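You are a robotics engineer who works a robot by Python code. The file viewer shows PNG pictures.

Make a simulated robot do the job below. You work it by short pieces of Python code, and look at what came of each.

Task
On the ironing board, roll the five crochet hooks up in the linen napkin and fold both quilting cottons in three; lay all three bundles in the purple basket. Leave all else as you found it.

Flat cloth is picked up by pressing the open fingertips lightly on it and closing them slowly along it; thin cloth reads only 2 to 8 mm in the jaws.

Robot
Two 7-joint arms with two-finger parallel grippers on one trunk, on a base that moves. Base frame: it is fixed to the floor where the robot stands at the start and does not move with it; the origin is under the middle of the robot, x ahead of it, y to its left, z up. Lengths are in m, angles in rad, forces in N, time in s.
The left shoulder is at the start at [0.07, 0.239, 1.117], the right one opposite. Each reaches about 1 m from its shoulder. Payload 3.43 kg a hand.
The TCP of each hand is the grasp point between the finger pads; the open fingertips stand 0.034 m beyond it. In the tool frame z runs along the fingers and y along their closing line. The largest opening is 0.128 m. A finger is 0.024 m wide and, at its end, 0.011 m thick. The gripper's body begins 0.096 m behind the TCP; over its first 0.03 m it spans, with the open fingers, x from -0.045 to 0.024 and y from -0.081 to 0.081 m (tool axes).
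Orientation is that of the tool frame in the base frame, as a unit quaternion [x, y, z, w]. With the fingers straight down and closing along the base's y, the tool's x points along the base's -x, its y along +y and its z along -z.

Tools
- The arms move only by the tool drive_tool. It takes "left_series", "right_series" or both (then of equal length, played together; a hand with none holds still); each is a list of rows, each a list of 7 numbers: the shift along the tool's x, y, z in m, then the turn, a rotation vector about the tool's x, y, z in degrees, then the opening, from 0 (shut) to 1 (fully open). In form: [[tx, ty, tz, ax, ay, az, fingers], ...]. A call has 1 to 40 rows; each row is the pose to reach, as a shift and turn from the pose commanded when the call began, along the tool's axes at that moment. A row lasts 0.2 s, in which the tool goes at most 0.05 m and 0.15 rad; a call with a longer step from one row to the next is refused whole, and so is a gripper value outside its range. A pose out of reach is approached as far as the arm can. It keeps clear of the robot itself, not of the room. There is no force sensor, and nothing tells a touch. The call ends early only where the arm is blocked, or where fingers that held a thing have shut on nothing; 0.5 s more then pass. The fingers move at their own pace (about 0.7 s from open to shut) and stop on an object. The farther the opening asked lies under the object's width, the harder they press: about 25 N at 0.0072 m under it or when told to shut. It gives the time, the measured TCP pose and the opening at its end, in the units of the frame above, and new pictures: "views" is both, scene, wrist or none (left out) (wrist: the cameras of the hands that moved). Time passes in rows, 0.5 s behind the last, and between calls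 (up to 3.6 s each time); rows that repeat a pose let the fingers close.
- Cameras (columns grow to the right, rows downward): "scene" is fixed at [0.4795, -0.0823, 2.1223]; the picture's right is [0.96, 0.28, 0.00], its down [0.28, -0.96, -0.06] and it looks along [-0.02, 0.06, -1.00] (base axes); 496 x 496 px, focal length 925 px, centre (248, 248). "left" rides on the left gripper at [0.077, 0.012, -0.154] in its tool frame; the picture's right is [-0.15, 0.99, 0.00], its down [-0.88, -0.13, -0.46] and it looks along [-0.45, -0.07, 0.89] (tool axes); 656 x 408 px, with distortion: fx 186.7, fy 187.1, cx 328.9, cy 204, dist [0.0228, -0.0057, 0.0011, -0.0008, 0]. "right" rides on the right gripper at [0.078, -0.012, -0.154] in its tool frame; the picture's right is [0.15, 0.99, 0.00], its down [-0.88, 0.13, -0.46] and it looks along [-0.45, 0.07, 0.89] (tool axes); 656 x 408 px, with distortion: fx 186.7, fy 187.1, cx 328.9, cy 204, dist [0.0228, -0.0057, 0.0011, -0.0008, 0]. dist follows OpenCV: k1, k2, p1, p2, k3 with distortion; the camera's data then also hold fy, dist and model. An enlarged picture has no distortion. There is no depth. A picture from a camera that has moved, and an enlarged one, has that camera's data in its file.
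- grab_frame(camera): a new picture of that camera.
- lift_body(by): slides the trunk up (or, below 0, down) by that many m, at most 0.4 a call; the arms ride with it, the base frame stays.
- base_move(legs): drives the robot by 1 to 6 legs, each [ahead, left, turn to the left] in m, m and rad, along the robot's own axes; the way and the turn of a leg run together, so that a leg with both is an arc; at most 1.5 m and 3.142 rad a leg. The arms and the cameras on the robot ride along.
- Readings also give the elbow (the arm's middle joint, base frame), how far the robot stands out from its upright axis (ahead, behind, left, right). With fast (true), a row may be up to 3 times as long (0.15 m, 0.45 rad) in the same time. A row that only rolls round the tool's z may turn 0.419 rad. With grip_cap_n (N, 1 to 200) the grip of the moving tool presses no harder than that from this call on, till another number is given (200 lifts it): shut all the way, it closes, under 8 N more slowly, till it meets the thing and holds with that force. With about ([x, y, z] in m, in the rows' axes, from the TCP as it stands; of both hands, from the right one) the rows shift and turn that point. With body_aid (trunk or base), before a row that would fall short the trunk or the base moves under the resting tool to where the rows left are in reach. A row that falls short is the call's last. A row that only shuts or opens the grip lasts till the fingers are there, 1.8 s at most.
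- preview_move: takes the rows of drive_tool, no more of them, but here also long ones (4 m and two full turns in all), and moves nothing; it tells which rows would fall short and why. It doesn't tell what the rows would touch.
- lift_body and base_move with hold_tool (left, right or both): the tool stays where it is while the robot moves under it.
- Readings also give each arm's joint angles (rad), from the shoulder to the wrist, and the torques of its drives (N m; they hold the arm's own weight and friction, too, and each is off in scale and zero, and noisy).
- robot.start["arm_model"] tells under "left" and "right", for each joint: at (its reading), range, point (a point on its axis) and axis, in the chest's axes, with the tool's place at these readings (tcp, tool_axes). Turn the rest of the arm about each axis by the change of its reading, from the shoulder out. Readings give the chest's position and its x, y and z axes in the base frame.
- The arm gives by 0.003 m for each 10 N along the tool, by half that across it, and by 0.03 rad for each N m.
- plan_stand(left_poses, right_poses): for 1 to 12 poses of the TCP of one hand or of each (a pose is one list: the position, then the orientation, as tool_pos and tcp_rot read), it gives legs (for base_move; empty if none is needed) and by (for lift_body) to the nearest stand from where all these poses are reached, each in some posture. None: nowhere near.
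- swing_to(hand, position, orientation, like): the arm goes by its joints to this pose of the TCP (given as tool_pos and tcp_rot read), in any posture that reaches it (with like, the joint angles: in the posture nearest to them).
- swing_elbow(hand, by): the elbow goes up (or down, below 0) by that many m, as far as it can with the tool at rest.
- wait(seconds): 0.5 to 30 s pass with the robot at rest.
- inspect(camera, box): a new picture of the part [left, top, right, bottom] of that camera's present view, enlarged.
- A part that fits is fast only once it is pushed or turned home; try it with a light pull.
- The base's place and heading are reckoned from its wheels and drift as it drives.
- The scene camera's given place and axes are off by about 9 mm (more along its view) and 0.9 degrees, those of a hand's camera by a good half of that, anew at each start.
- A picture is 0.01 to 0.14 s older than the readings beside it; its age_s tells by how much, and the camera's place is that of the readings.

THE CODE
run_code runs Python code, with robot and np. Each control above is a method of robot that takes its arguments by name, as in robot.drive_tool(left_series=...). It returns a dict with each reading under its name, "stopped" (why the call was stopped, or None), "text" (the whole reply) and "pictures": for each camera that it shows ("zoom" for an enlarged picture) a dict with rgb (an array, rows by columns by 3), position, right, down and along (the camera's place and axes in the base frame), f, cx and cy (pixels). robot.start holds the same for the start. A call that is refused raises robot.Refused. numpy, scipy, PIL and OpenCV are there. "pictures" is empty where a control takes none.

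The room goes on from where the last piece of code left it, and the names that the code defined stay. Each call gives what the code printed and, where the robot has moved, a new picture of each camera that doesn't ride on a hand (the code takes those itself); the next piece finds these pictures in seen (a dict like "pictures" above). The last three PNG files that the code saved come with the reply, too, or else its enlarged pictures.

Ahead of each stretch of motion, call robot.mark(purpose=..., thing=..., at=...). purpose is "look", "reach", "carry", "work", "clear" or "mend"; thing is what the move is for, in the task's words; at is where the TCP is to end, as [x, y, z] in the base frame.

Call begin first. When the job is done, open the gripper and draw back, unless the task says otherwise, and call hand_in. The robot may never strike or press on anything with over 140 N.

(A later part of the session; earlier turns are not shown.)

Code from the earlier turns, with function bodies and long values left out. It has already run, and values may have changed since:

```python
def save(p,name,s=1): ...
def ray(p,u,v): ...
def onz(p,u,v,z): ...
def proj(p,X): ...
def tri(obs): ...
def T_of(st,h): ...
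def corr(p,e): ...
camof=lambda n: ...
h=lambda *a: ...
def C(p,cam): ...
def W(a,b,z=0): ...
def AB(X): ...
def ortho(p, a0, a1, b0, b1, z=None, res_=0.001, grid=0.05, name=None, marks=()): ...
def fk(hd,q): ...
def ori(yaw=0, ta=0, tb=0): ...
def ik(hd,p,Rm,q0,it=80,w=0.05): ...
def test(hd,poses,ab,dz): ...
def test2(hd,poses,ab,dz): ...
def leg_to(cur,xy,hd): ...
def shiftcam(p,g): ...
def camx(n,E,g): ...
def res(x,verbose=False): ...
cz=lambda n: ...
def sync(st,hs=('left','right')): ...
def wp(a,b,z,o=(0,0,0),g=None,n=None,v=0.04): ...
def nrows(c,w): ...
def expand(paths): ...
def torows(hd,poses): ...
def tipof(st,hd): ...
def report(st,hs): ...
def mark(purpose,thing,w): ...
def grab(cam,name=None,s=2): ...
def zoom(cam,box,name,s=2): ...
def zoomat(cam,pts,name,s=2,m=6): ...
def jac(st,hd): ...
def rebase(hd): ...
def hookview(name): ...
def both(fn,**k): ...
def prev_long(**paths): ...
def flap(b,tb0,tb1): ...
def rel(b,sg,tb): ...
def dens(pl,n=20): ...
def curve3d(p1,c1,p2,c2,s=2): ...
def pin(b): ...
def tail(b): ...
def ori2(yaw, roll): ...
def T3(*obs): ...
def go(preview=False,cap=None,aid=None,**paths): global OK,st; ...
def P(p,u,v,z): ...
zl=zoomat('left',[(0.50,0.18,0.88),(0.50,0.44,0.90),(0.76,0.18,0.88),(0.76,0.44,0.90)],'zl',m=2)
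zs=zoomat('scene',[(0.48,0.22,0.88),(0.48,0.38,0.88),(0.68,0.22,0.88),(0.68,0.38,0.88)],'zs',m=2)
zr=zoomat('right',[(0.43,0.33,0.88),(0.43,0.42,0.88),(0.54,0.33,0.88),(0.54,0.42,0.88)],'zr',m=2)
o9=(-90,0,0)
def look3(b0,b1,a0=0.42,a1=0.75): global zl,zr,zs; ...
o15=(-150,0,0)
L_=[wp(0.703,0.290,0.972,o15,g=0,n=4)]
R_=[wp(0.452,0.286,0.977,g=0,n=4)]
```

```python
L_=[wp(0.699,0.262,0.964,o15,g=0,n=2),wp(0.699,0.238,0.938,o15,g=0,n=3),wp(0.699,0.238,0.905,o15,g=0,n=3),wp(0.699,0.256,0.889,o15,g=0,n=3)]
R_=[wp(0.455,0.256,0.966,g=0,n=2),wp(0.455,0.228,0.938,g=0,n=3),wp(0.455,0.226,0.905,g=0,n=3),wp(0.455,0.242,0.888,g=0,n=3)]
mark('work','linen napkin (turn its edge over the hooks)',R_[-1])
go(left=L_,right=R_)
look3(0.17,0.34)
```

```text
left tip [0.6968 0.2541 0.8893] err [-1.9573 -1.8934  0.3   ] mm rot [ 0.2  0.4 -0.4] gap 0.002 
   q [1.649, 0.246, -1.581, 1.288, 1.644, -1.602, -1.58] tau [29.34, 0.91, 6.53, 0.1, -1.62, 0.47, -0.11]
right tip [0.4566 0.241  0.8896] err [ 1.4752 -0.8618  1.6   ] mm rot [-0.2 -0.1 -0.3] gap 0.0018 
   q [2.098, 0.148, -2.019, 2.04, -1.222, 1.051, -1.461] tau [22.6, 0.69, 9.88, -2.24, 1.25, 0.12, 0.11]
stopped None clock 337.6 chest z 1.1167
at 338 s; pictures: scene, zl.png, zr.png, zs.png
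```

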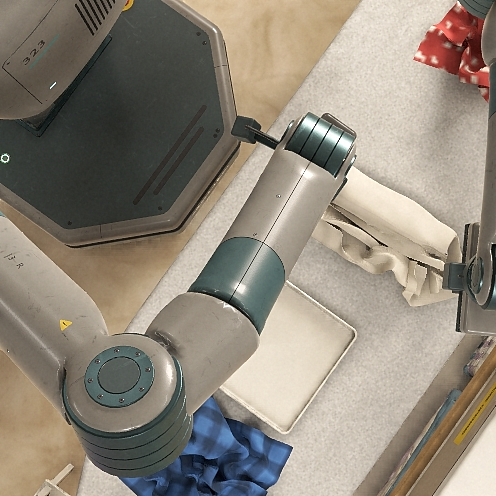

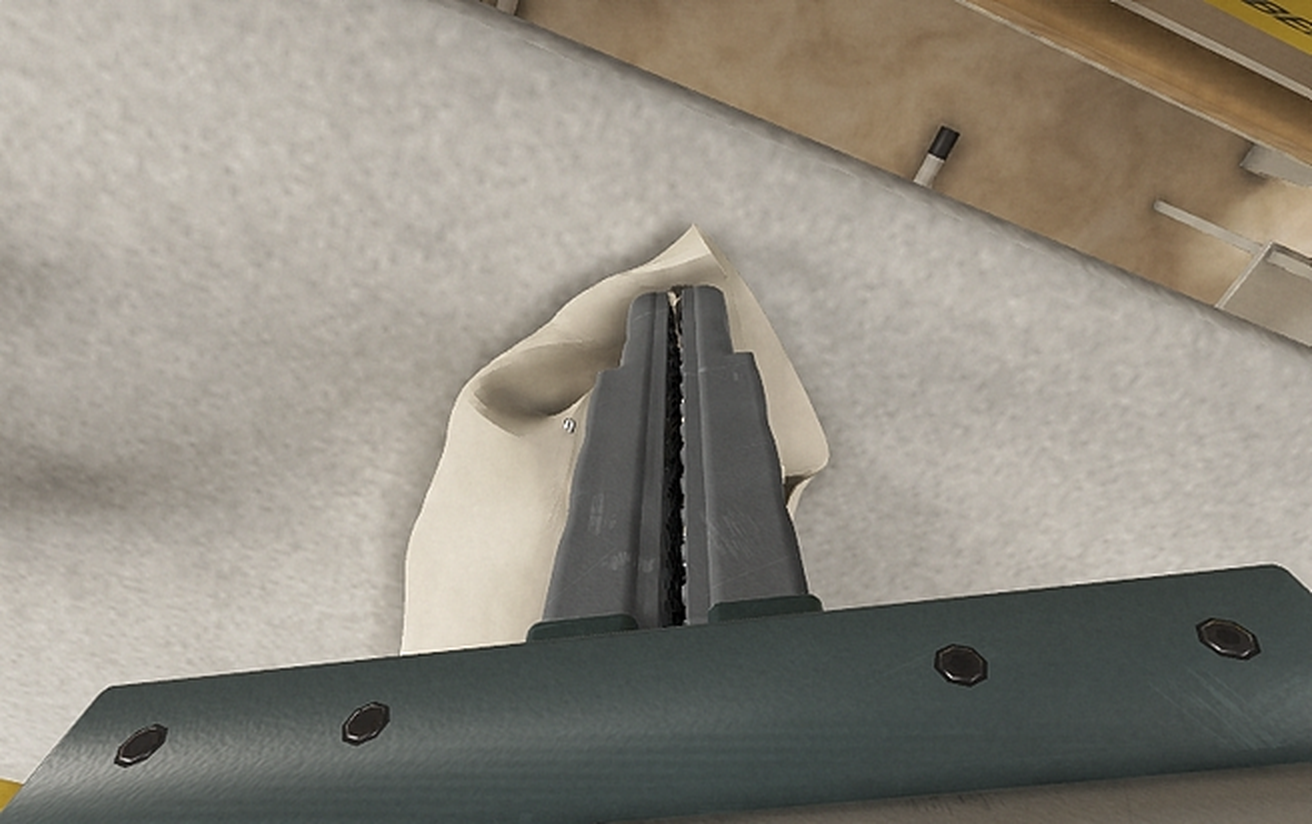

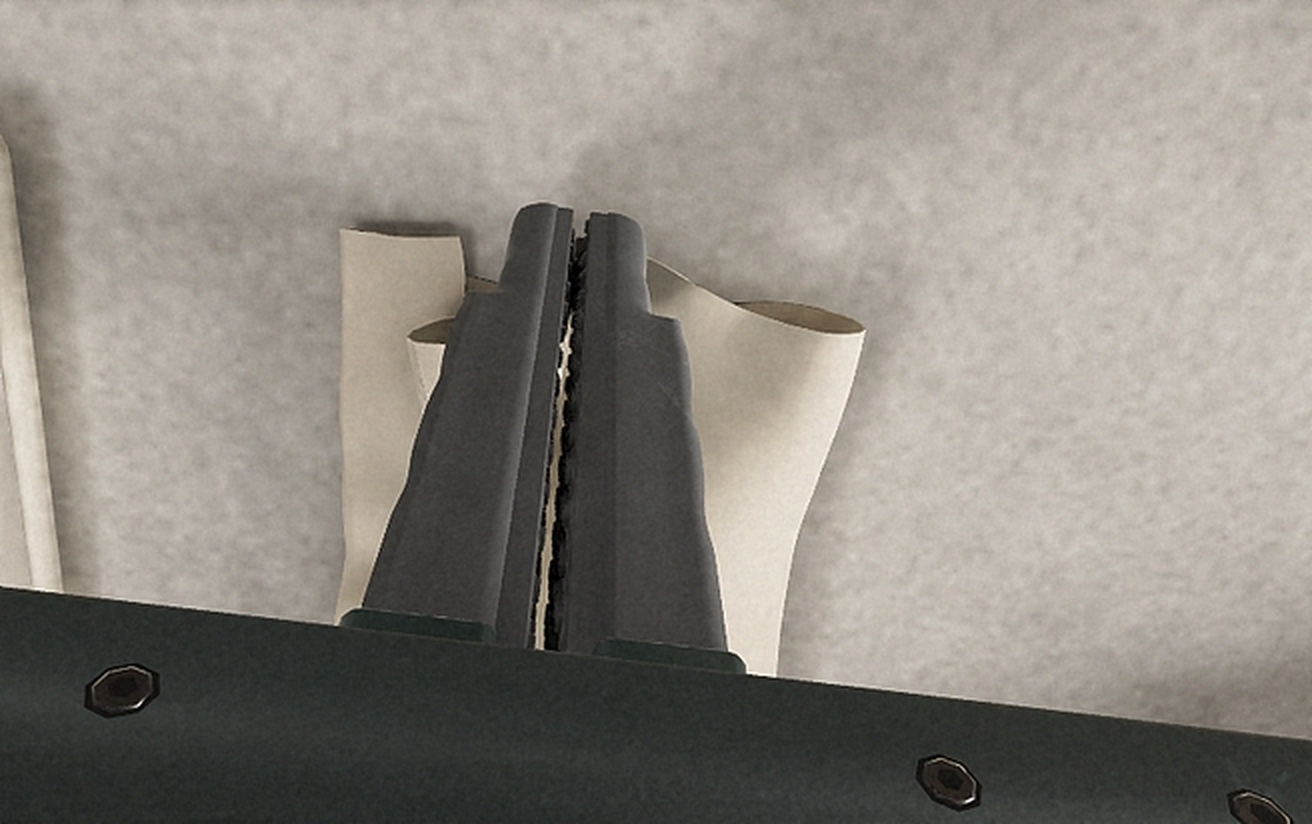

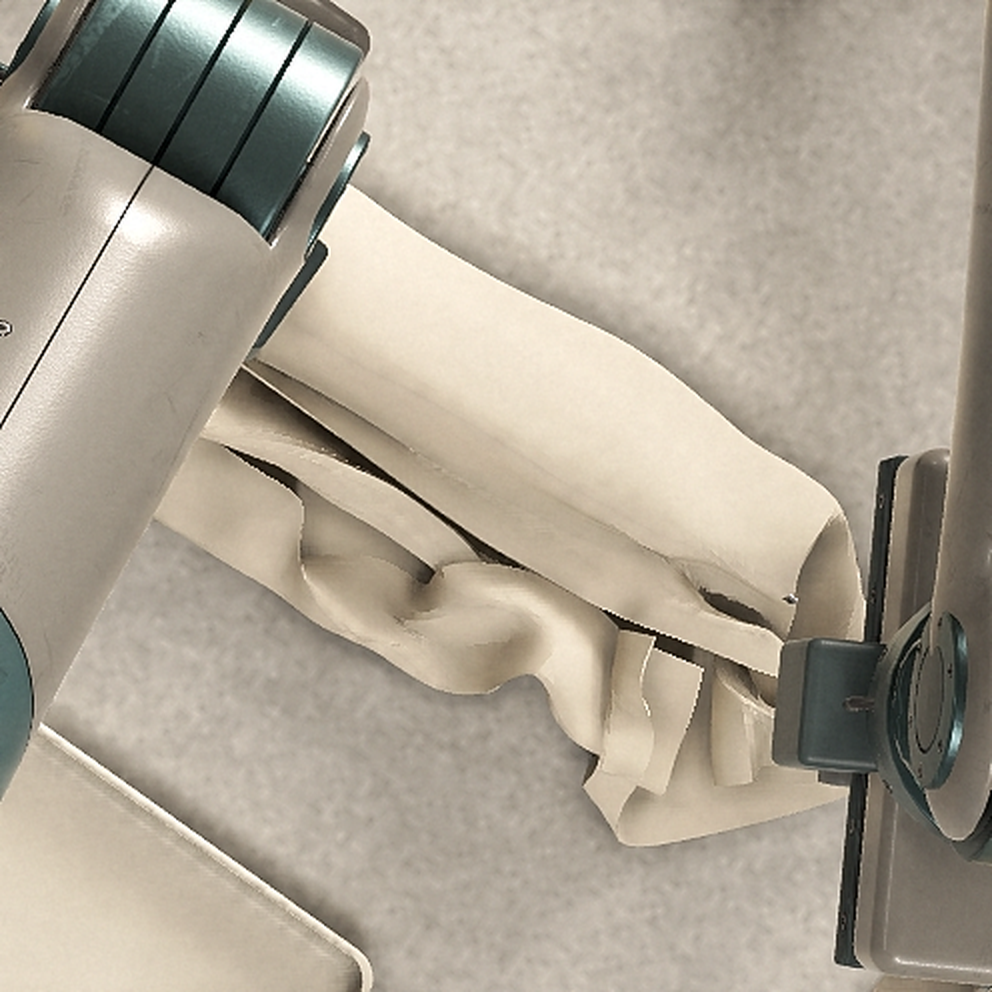

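```python
L_=[wp(0.694,0.256,0.890,o15,g=0,n=1),wp(0.694,0.256,0.890,o15,g=0.03,n=2),wp(0.698,0.254,0.93,o15,g=0.03,n=2),wp(0.675,0.215,0.945,(-90,0,0),g=0.04,n=3)]
R_=[wp(0.457,0.242,0.889,g=0,n=1),wp(0.457,0.242,0.889,g=0.026,n=2),wp(0.450,0.242,0.925,g=0.028,n=2),wp(0.458,0.205,0.935,g=0.04,n=3)]
mark('reach','linen napkin, free corners',R_[-1])
go(left=L_,right=R_)
look3(0.17,0.34)
```

```text
left tip [0.6746 0.2158 0.9456] err [-0.405   0.7781  0.6   ] mm rot [ 0. -0.  0.] gap 0.039 
   q [1.747, 0.188, -1.583, 1.304, 1.728, -1.635, -0.447] tau [28.58, 0.01, 6.39, 0.36, 0.11, -0.03, 0.08]
right tip [0.4569 0.2049 0.9355] err [-0.9208  0.0877  0.5   ] mm rot [-0.2  0.4 -0.3] gap 0.0388 
   q [2.161, 0.26, -1.977, 2.073, -1.14, 1.129, -1.545] tau [23.54, 1.49, 9.72, -4.87, 0.3, 0.37, 0.02]
stopped None clock 342.4 chest z 1.1172
at 342 s; pictures: scene, zl.png, zr.png, zs.png
```

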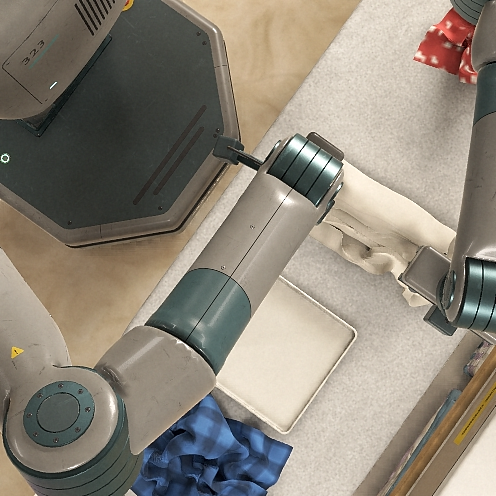

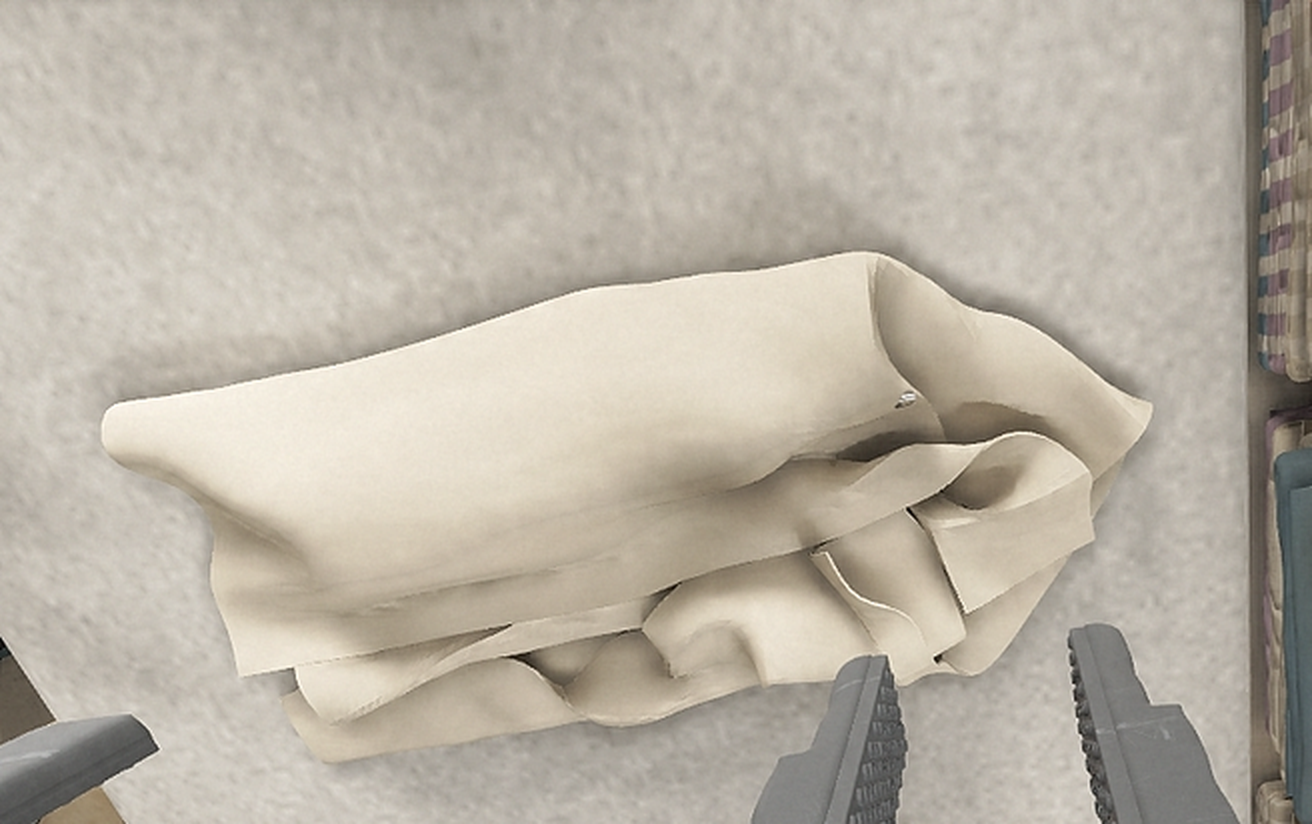

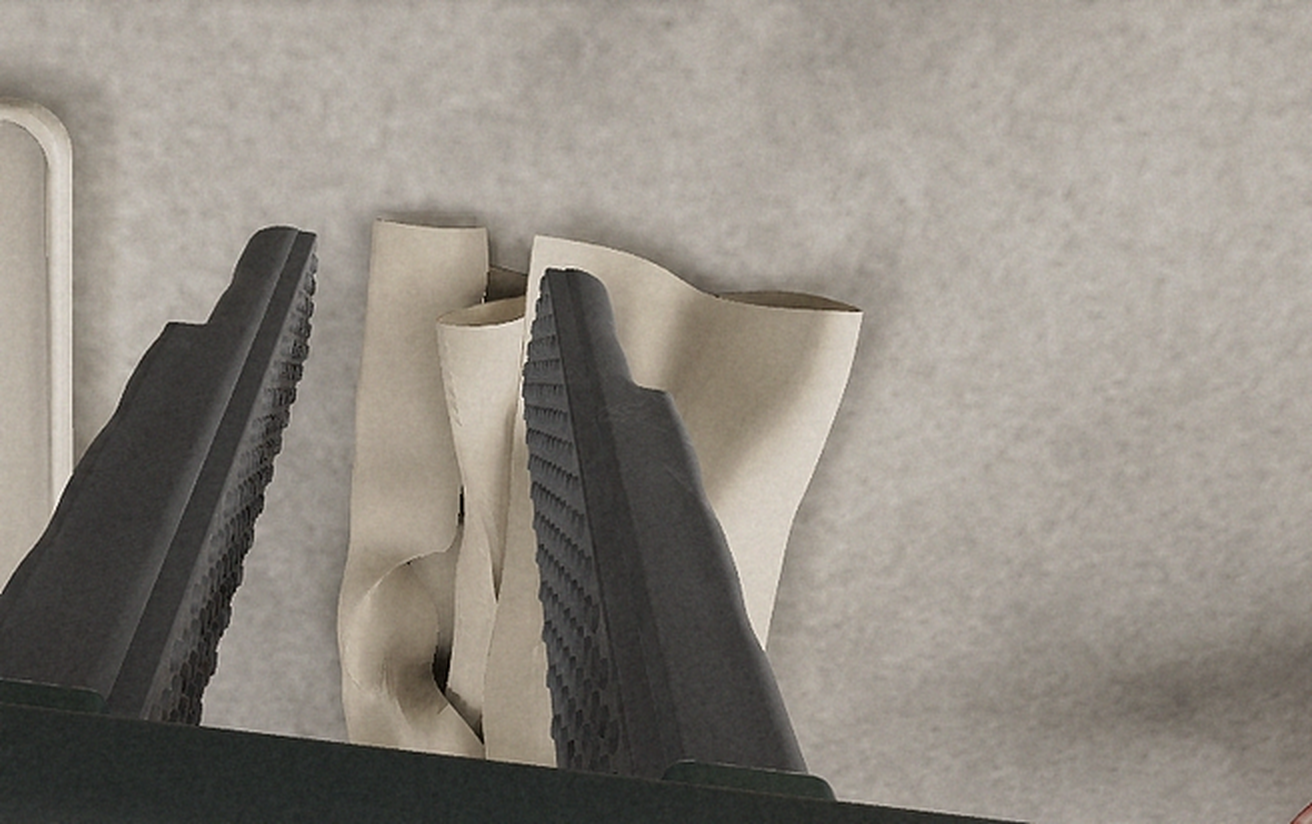

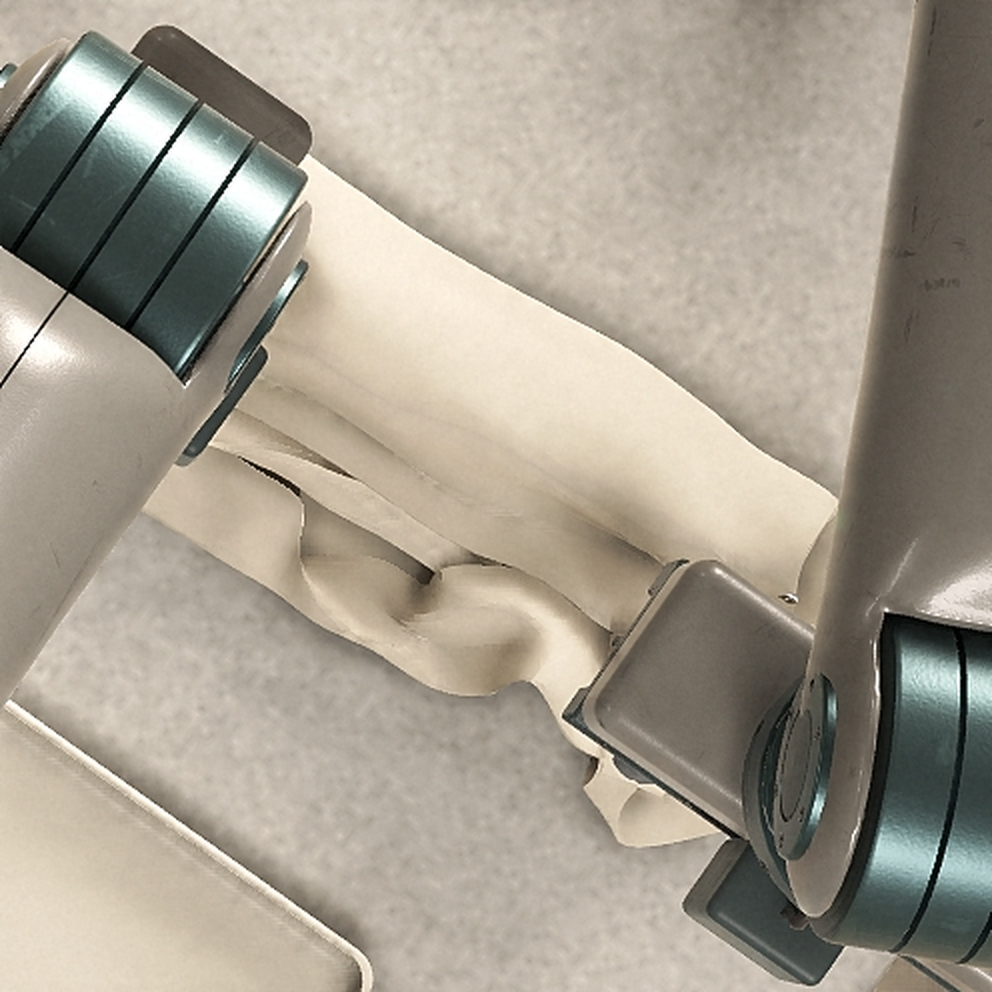

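```python
zl2=zoomat('left',[(0.61,0.18,0.88),(0.61,0.27,0.88),(0.72,0.18,0.88),(0.72,0.27,0.88)],'zl2',m=0)
print('near corner',T3((zr,487,228),(zl,283,697)),'near fold',T3((zr,378,219),(zl,325,762)),'flap corner',T3((zr,535,236),(zl,240,675)),'pleat',T3((zr,438,320),(zl,330,724)))
ortho(zl,0.43,0.75,0.16,0.35,z=0.89,res_=0.0003,grid=0.01,name='o.png')
```

```text
near corner (array([0.4588, 0.2159, 0.8799]), [0.0011, 0.0011]) near fold (array([0.4605, 0.1921, 0.8793]), [0.0007, 0.0007]) flap corner (array([0.4565, 0.2264, 0.8871]), [0.0007, 0.0007]) pleat (array([0.4778, 0.2085, 0.8901]), [0.0005, 0.0005])
at 342 s; pictures: zl2.png, o.png
```

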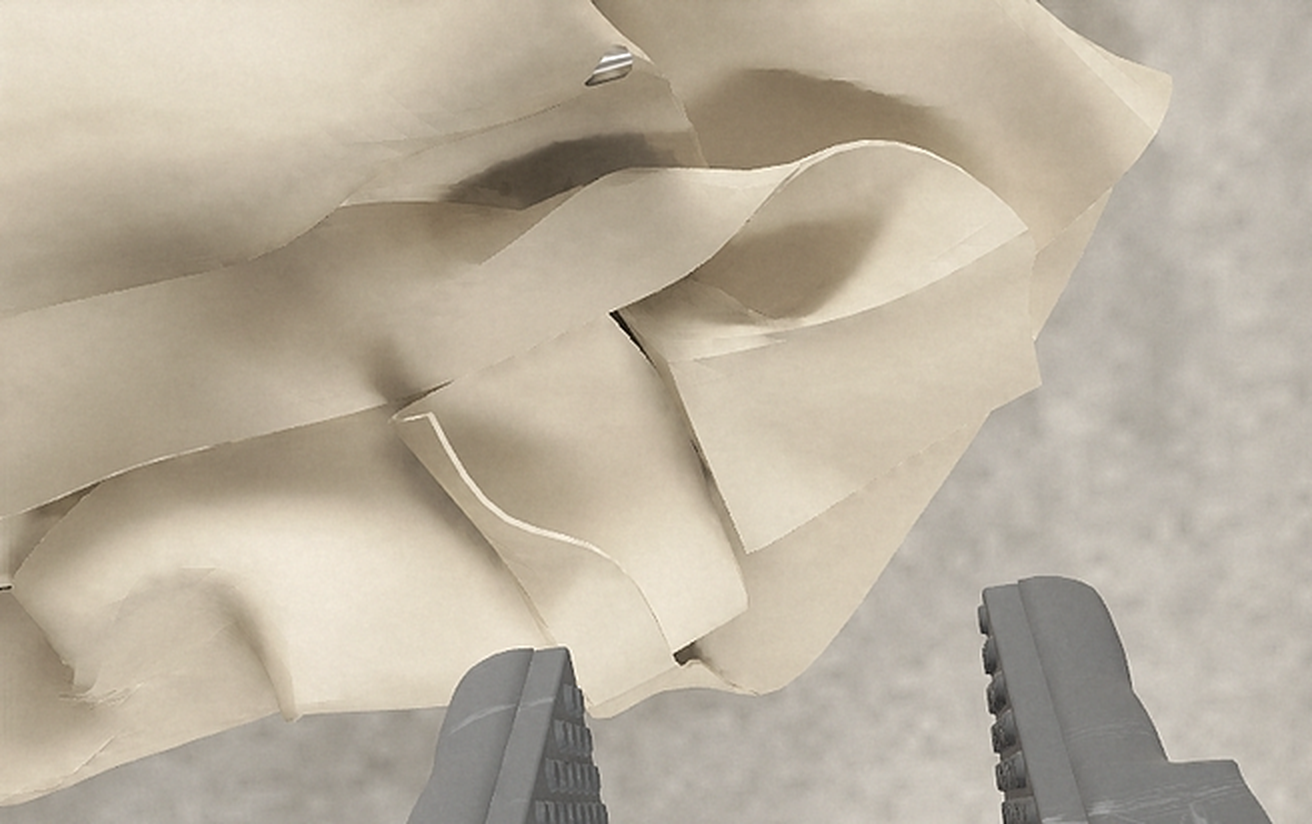

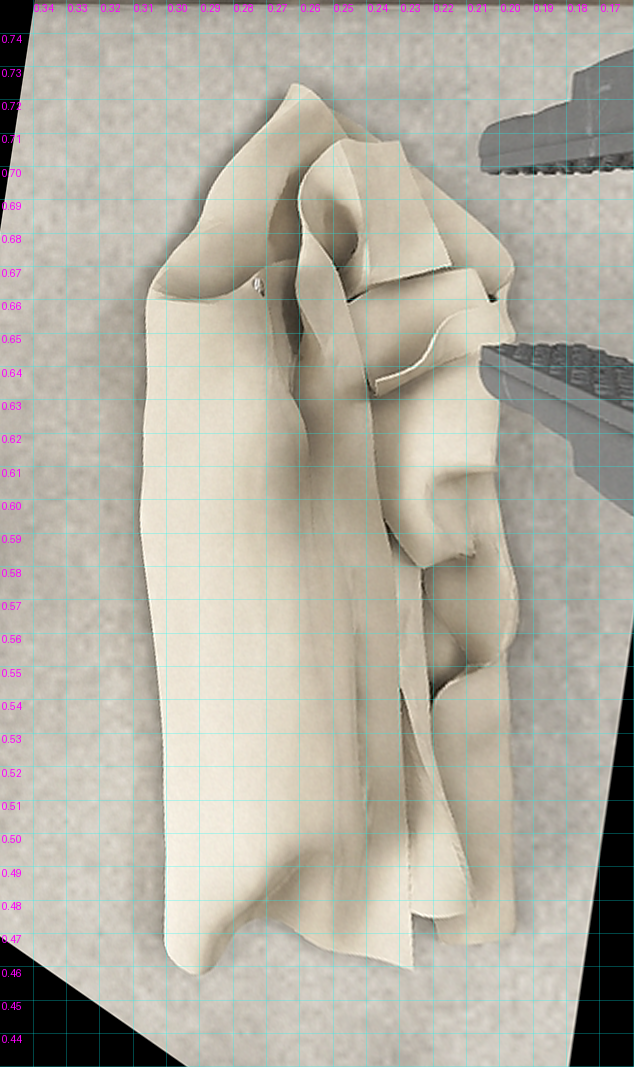

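```python
zl_a=zl2
o65=(-65,0,0)
L_=[wp(0.650,0.216,0.928,o65,g=0.032,n=2)]
R_=[wp(0.466,0.193,0.915,g=0.034,n=2)]
go(left=L_,right=R_)
zl2=zoomat('left',[(0.61,0.18,0.88),(0.61,0.27,0.88),(0.72,0.18,0.88),(0.72,0.27,0.88)],'zl2',m=0)
zr=zoomat('right',[(0.43,0.16,0.88),(0.43,0.26,0.88),(0.54,0.16,0.88),(0.54,0.26,0.88)],'zr',m=2)
```

```text
left tip [0.6499 0.2165 0.9281] err [-0.1693  0.384   0.1   ] mm rot [ 0.1 -0.2  0. ] gap 0.032 
   q [1.749, 0.222, -1.621, 1.424, 1.737, -1.585, 0.068] tau [27.13, 0.02, 6.66, 0.5, 0.29, -0.06, 0.04]
right tip [0.4651 0.1923 0.9161] err [-0.7037 -0.54    1.1   ] mm rot [-0.1  0.5 -0.3] gap 0.0358 
   q [2.14, 0.278, -2.021, 2.08, -1.18, 1.101, -1.559] tau [22.97, 0.67, 9.83, -4.13, 0.1, 0.3, 0.12]
stopped None clock 343.8 chest z 1.1168
at 344 s; pictures: scene, zl2.png, zr.png
```

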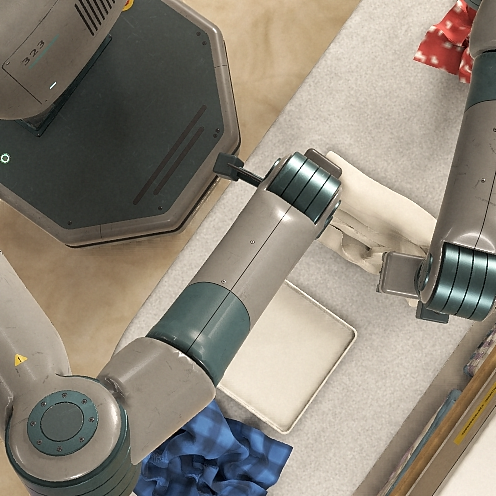

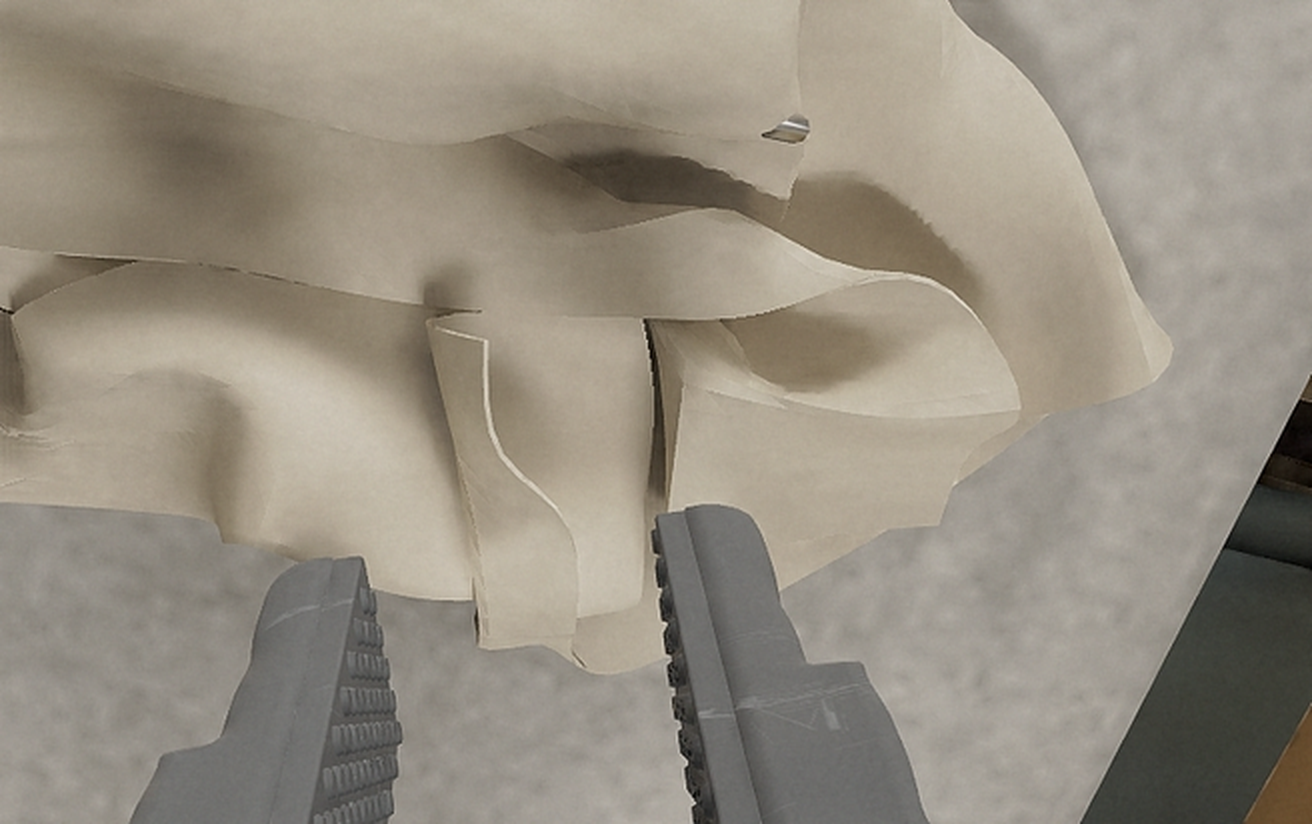

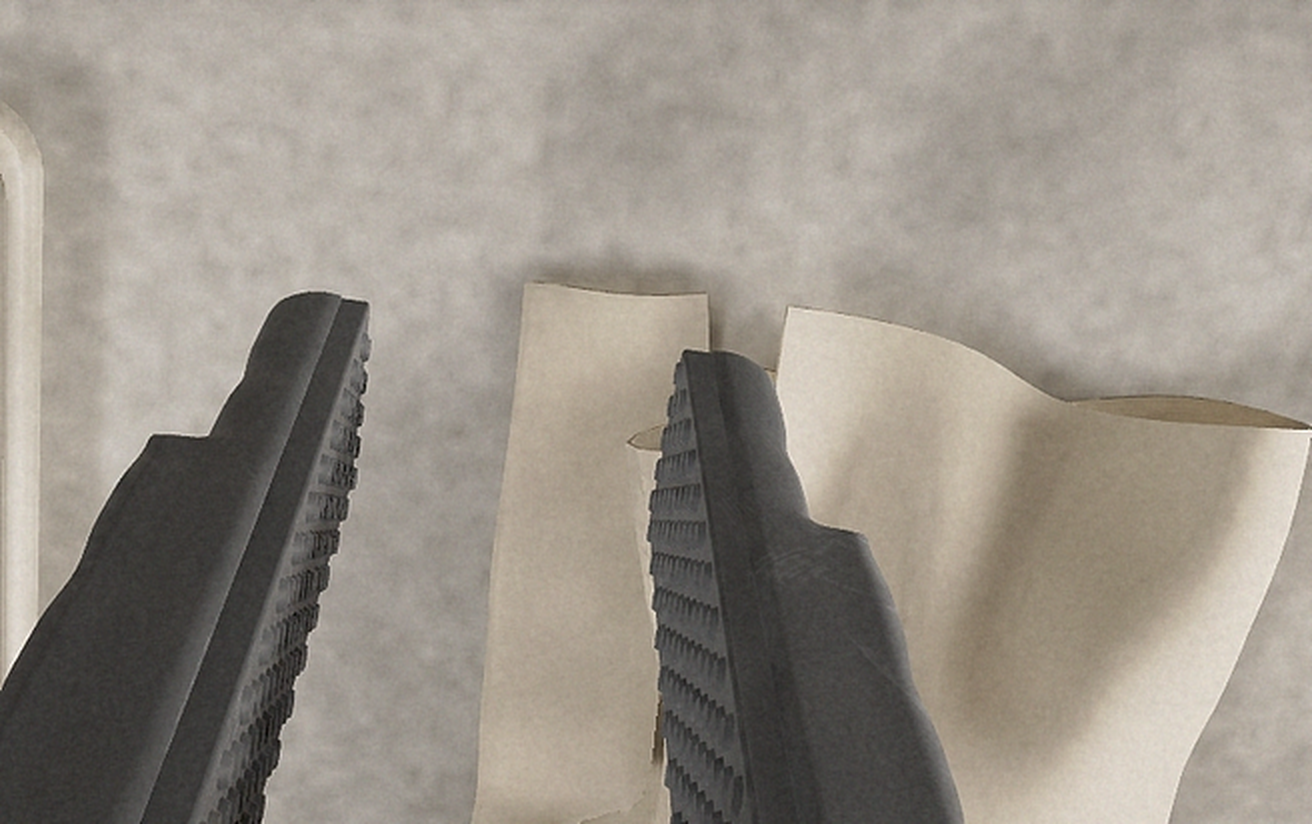

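```python
print('fin corner',T3((zl_a,430,413),(zl2,486,341)))
print('fin base',T3((zl_a,393,418),(zl2,427,320)))
print('fin mid',T3((zl_a,510,520),(zl2,500,452)),T3((zl_a,620,568),(zl2,560,515)))
print('fin end',T3((zl_a,672,652),(zl2,574,630)))
print('pleat far',T3((zl_a,747,603),(zl2,640,603)))
print('pleat near',T3((zl_a,595,716),(zl2,480,645)))
ortho(zl2,0.61,0.70,0.18,0.27,z=0.895,res_=0.00012,grid=0.01,name='o.png')
```

```text
fin corner (array([0.639 , 0.2414, 0.9054]), [0.0001, 0.0001])
fin base (array([0.632 , 0.2385, 0.8929]), [0.0002, 0.0002])
fin mid (array([0.6448, 0.2274, 0.9025]), [0.0004, 0.0004]) (array([0.6554, 0.2183, 0.8957]), [0.0012, 0.0012])
fin end (array([0.6607, 0.2084, 0.9044]), [0.0004, 0.0004])
pleat far (array([0.6697, 0.21  , 0.8944]), [0.0001, 0.0001])
pleat near (array([0.6498, 0.2012, 0.9019]), [0.0001, 0.0001])
at 344 s; pictures: o.png
```

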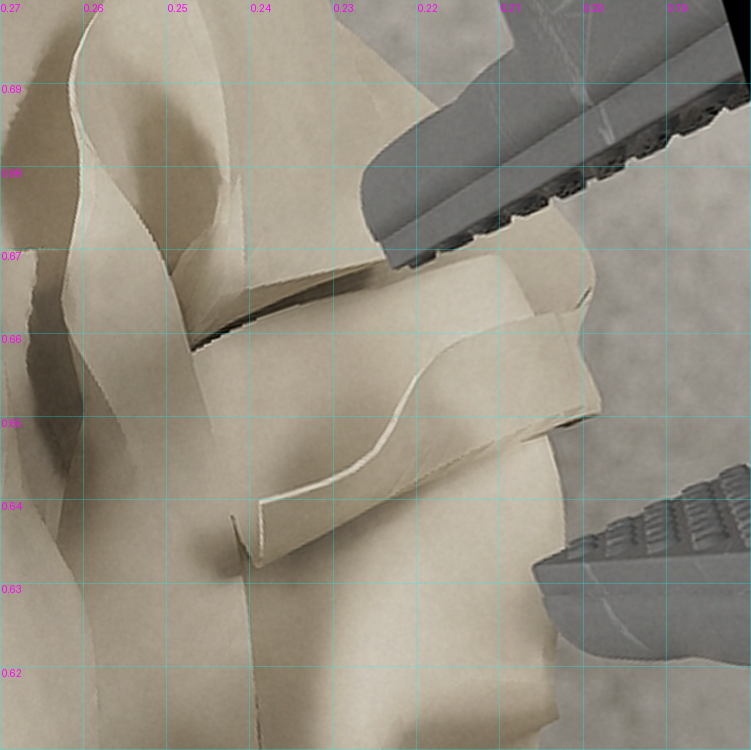

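```python
L_=[wp(0.6465,0.2215,0.908,o65,g=0.028,n=1),wp(0.6465,0.2215,0.8935,o65,g=0.028,n=2),wp(0.6465,0.2215,0.8935,o65,g=0.0,n=6),wp(0.6465,0.2215,0.8935,o65,g=0.0,n=1),wp(0.660,0.195,0.915,(-45,0,0),g=0,n=3)]
R_=[wp(0.464,0.1935,0.895,g=0.034,n=1),wp(0.464,0.1935,0.8792,g=0.034,n=2),wp(0.464,0.2085,0.8792,g=0.0,n=6),wp(0.464,0.2085,0.8792,g=0.0,n=1),wp(0.460,0.185,0.905,g=0,n=3)]
mark('work','linen napkin (wrap its tail over)',R_[-1])
go(left=L_,right=R_)
look3(0.15,0.33)
```

```text
left tip [0.6596 0.1953 0.9151] err [-0.4542  0.1379  0.1   ] mm rot [ 0.2 -0.1 -0.1] gap 0.0019 
   q [1.74, 0.164, -1.649, 1.351, 1.738, -1.56, 0.396] tau [27.87, -0.22, 6.47, 0.65, 0.04, 0.0, 0.04]
right tip [0.459  0.1842 0.9056] err [-1.0106 -0.5402  0.6   ] mm rot [-0.3  0.2 -0.3] gap 0.002 
   q [2.133, 0.286, -2.037, 2.121, -1.218, 1.082, -1.525] tau [23.88, 0.24, 9.8, -4.53, 0.27, 0.39, 0.09]
stopped None clock 347.1 chest z 1.1167
at 347 s; pictures: scene, zl.png, zr.png, zs.png
```

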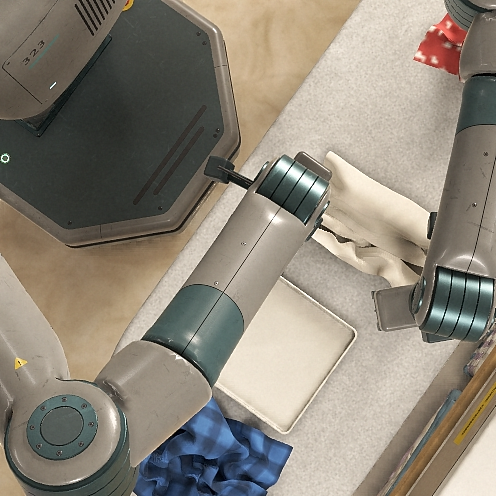

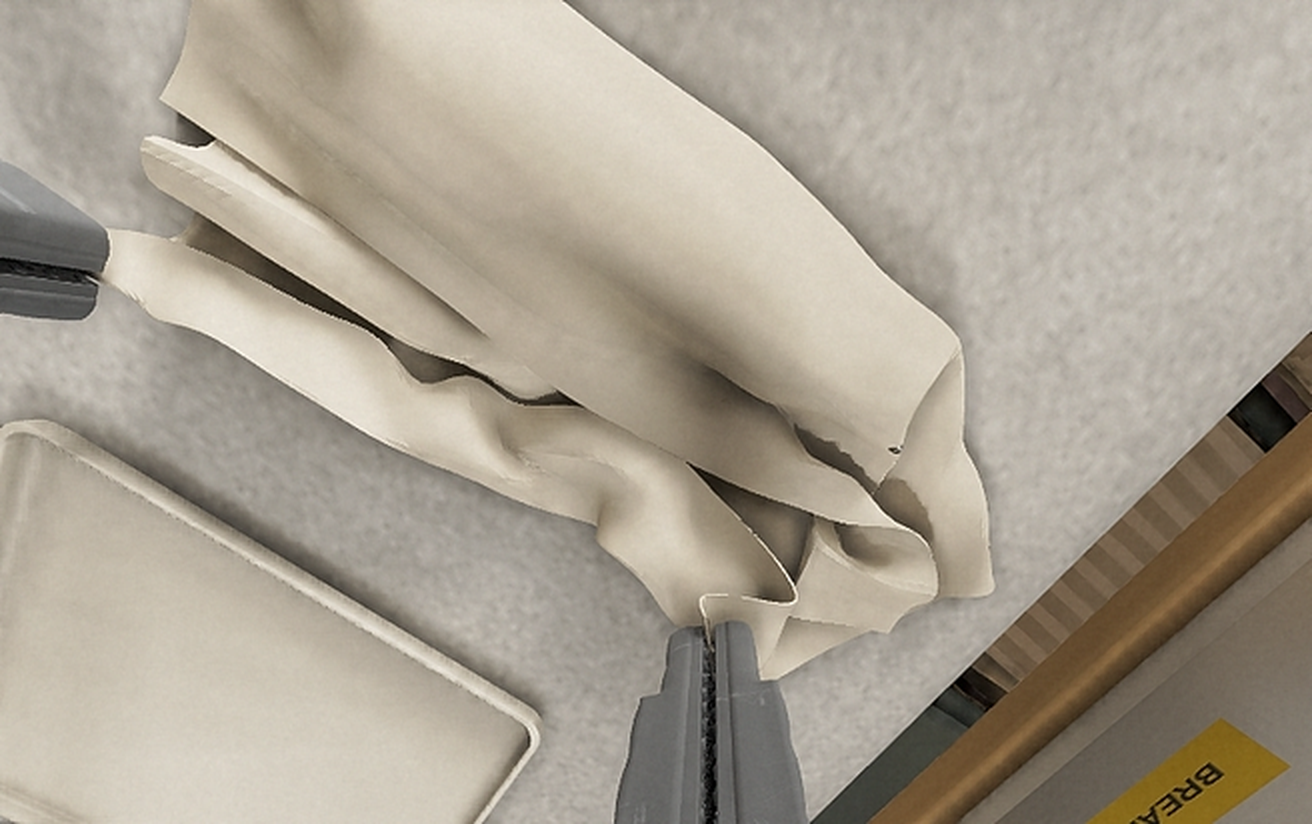

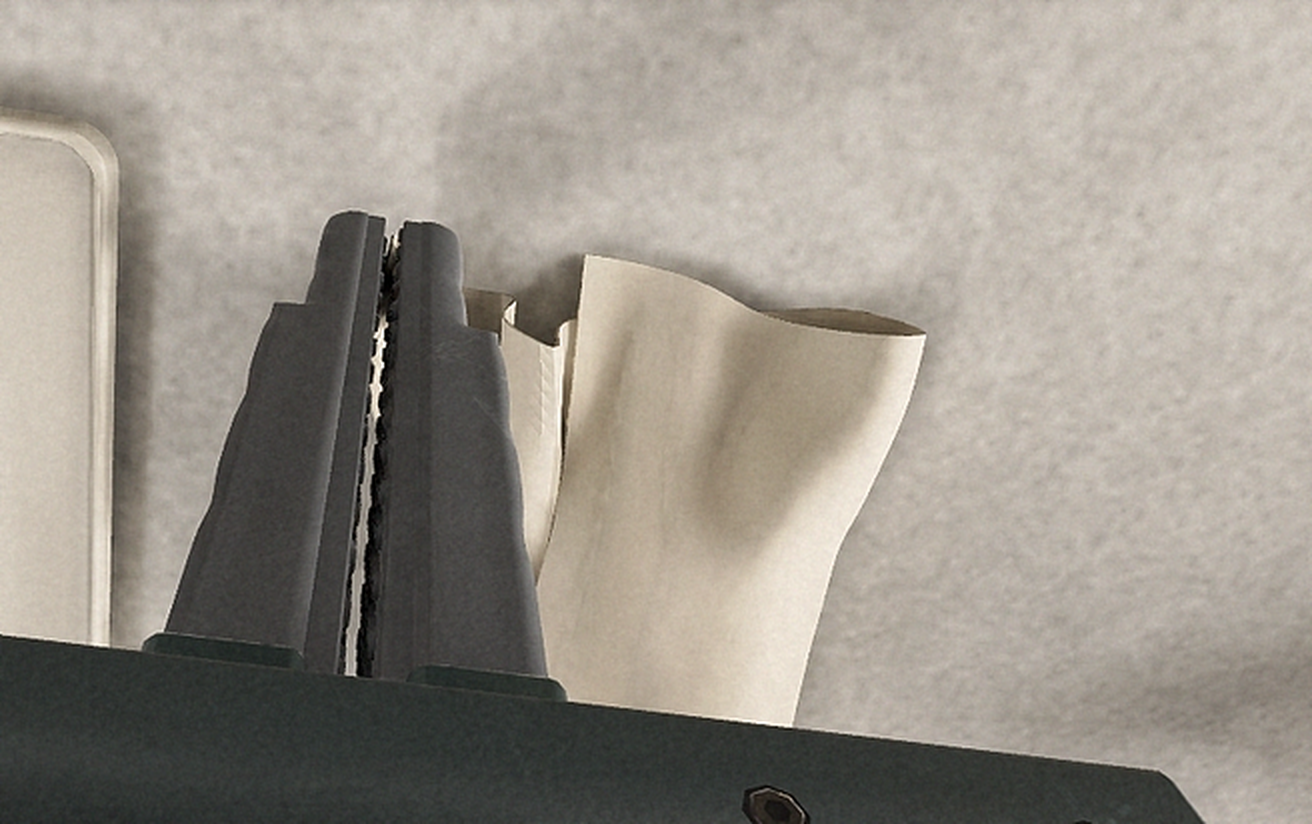

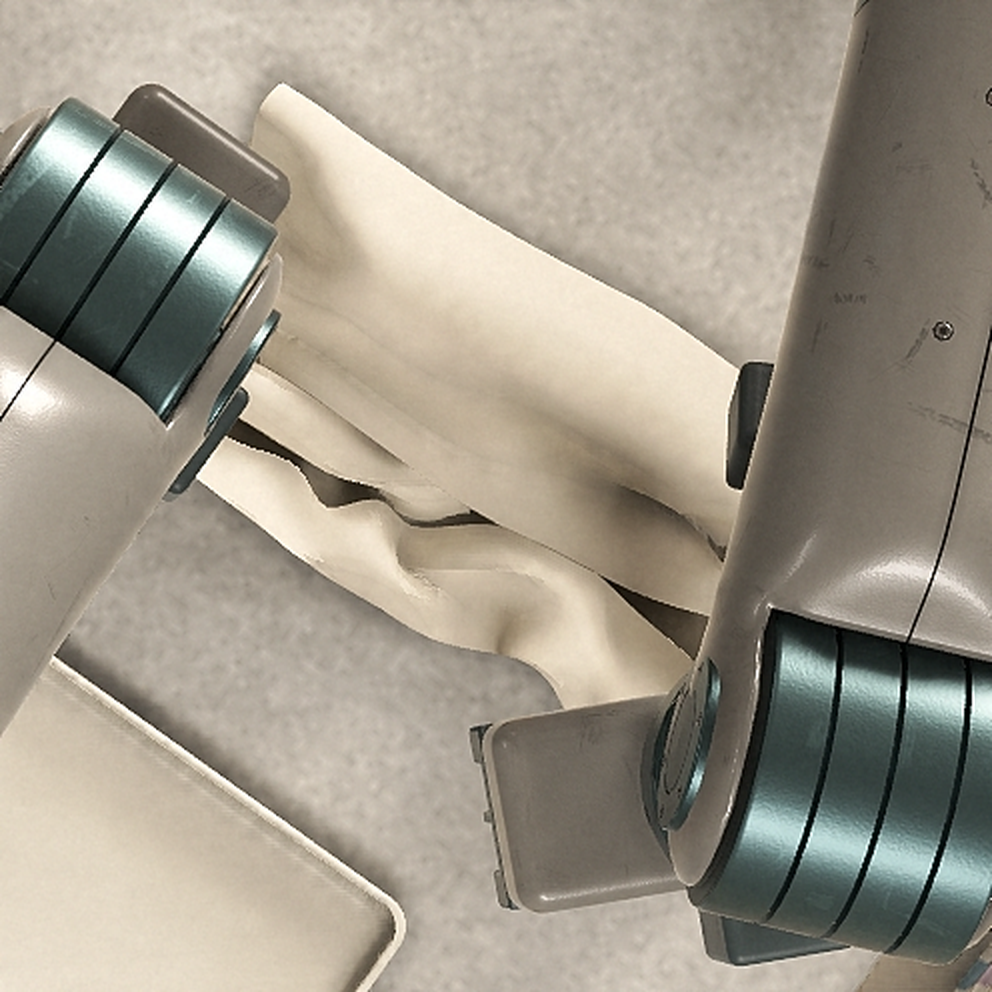

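```python
o45=(-45,0,0)
L_=[wp(0.690,0.165,0.918,o45,g=0,n=3),wp(0.712,0.128,0.915,o45,g=0,n=4)]
R_=[wp(0.452,0.158,0.912,g=0,n=3),wp(0.446,0.122,0.912,g=0,n=4)]
go(left=L_,right=R_)
look3(0.10,0.33)
```

```text
left tip [0.7108 0.1276 0.915 ] err [-1.1868 -0.4294 -0.    ] mm rot [ 0.1 -0.1 -0.1] gap 0.0019 
   q [1.71, -0.072, -1.635, 0.923, 1.721, -1.593, 0.208] tau [29.17, 0.62, 4.51, 0.73, -0.01, 0.21, 0.09]
right tip [0.4448 0.1216 0.9132] err [-1.2498 -0.2357  1.2   ] mm rot [-0.3  0.1 -0.3] gap 0.002 
   q [2.175, 0.44, -2.072, 2.241, -1.244, 1.096, -1.559] tau [22.63, -2.5, 9.41, -4.2, 0.39, 0.44, 0.08]
stopped None clock 349.3 chest z 1.1172
at 350 s; pictures: scene, zl.png, zr.png, zs.png
```

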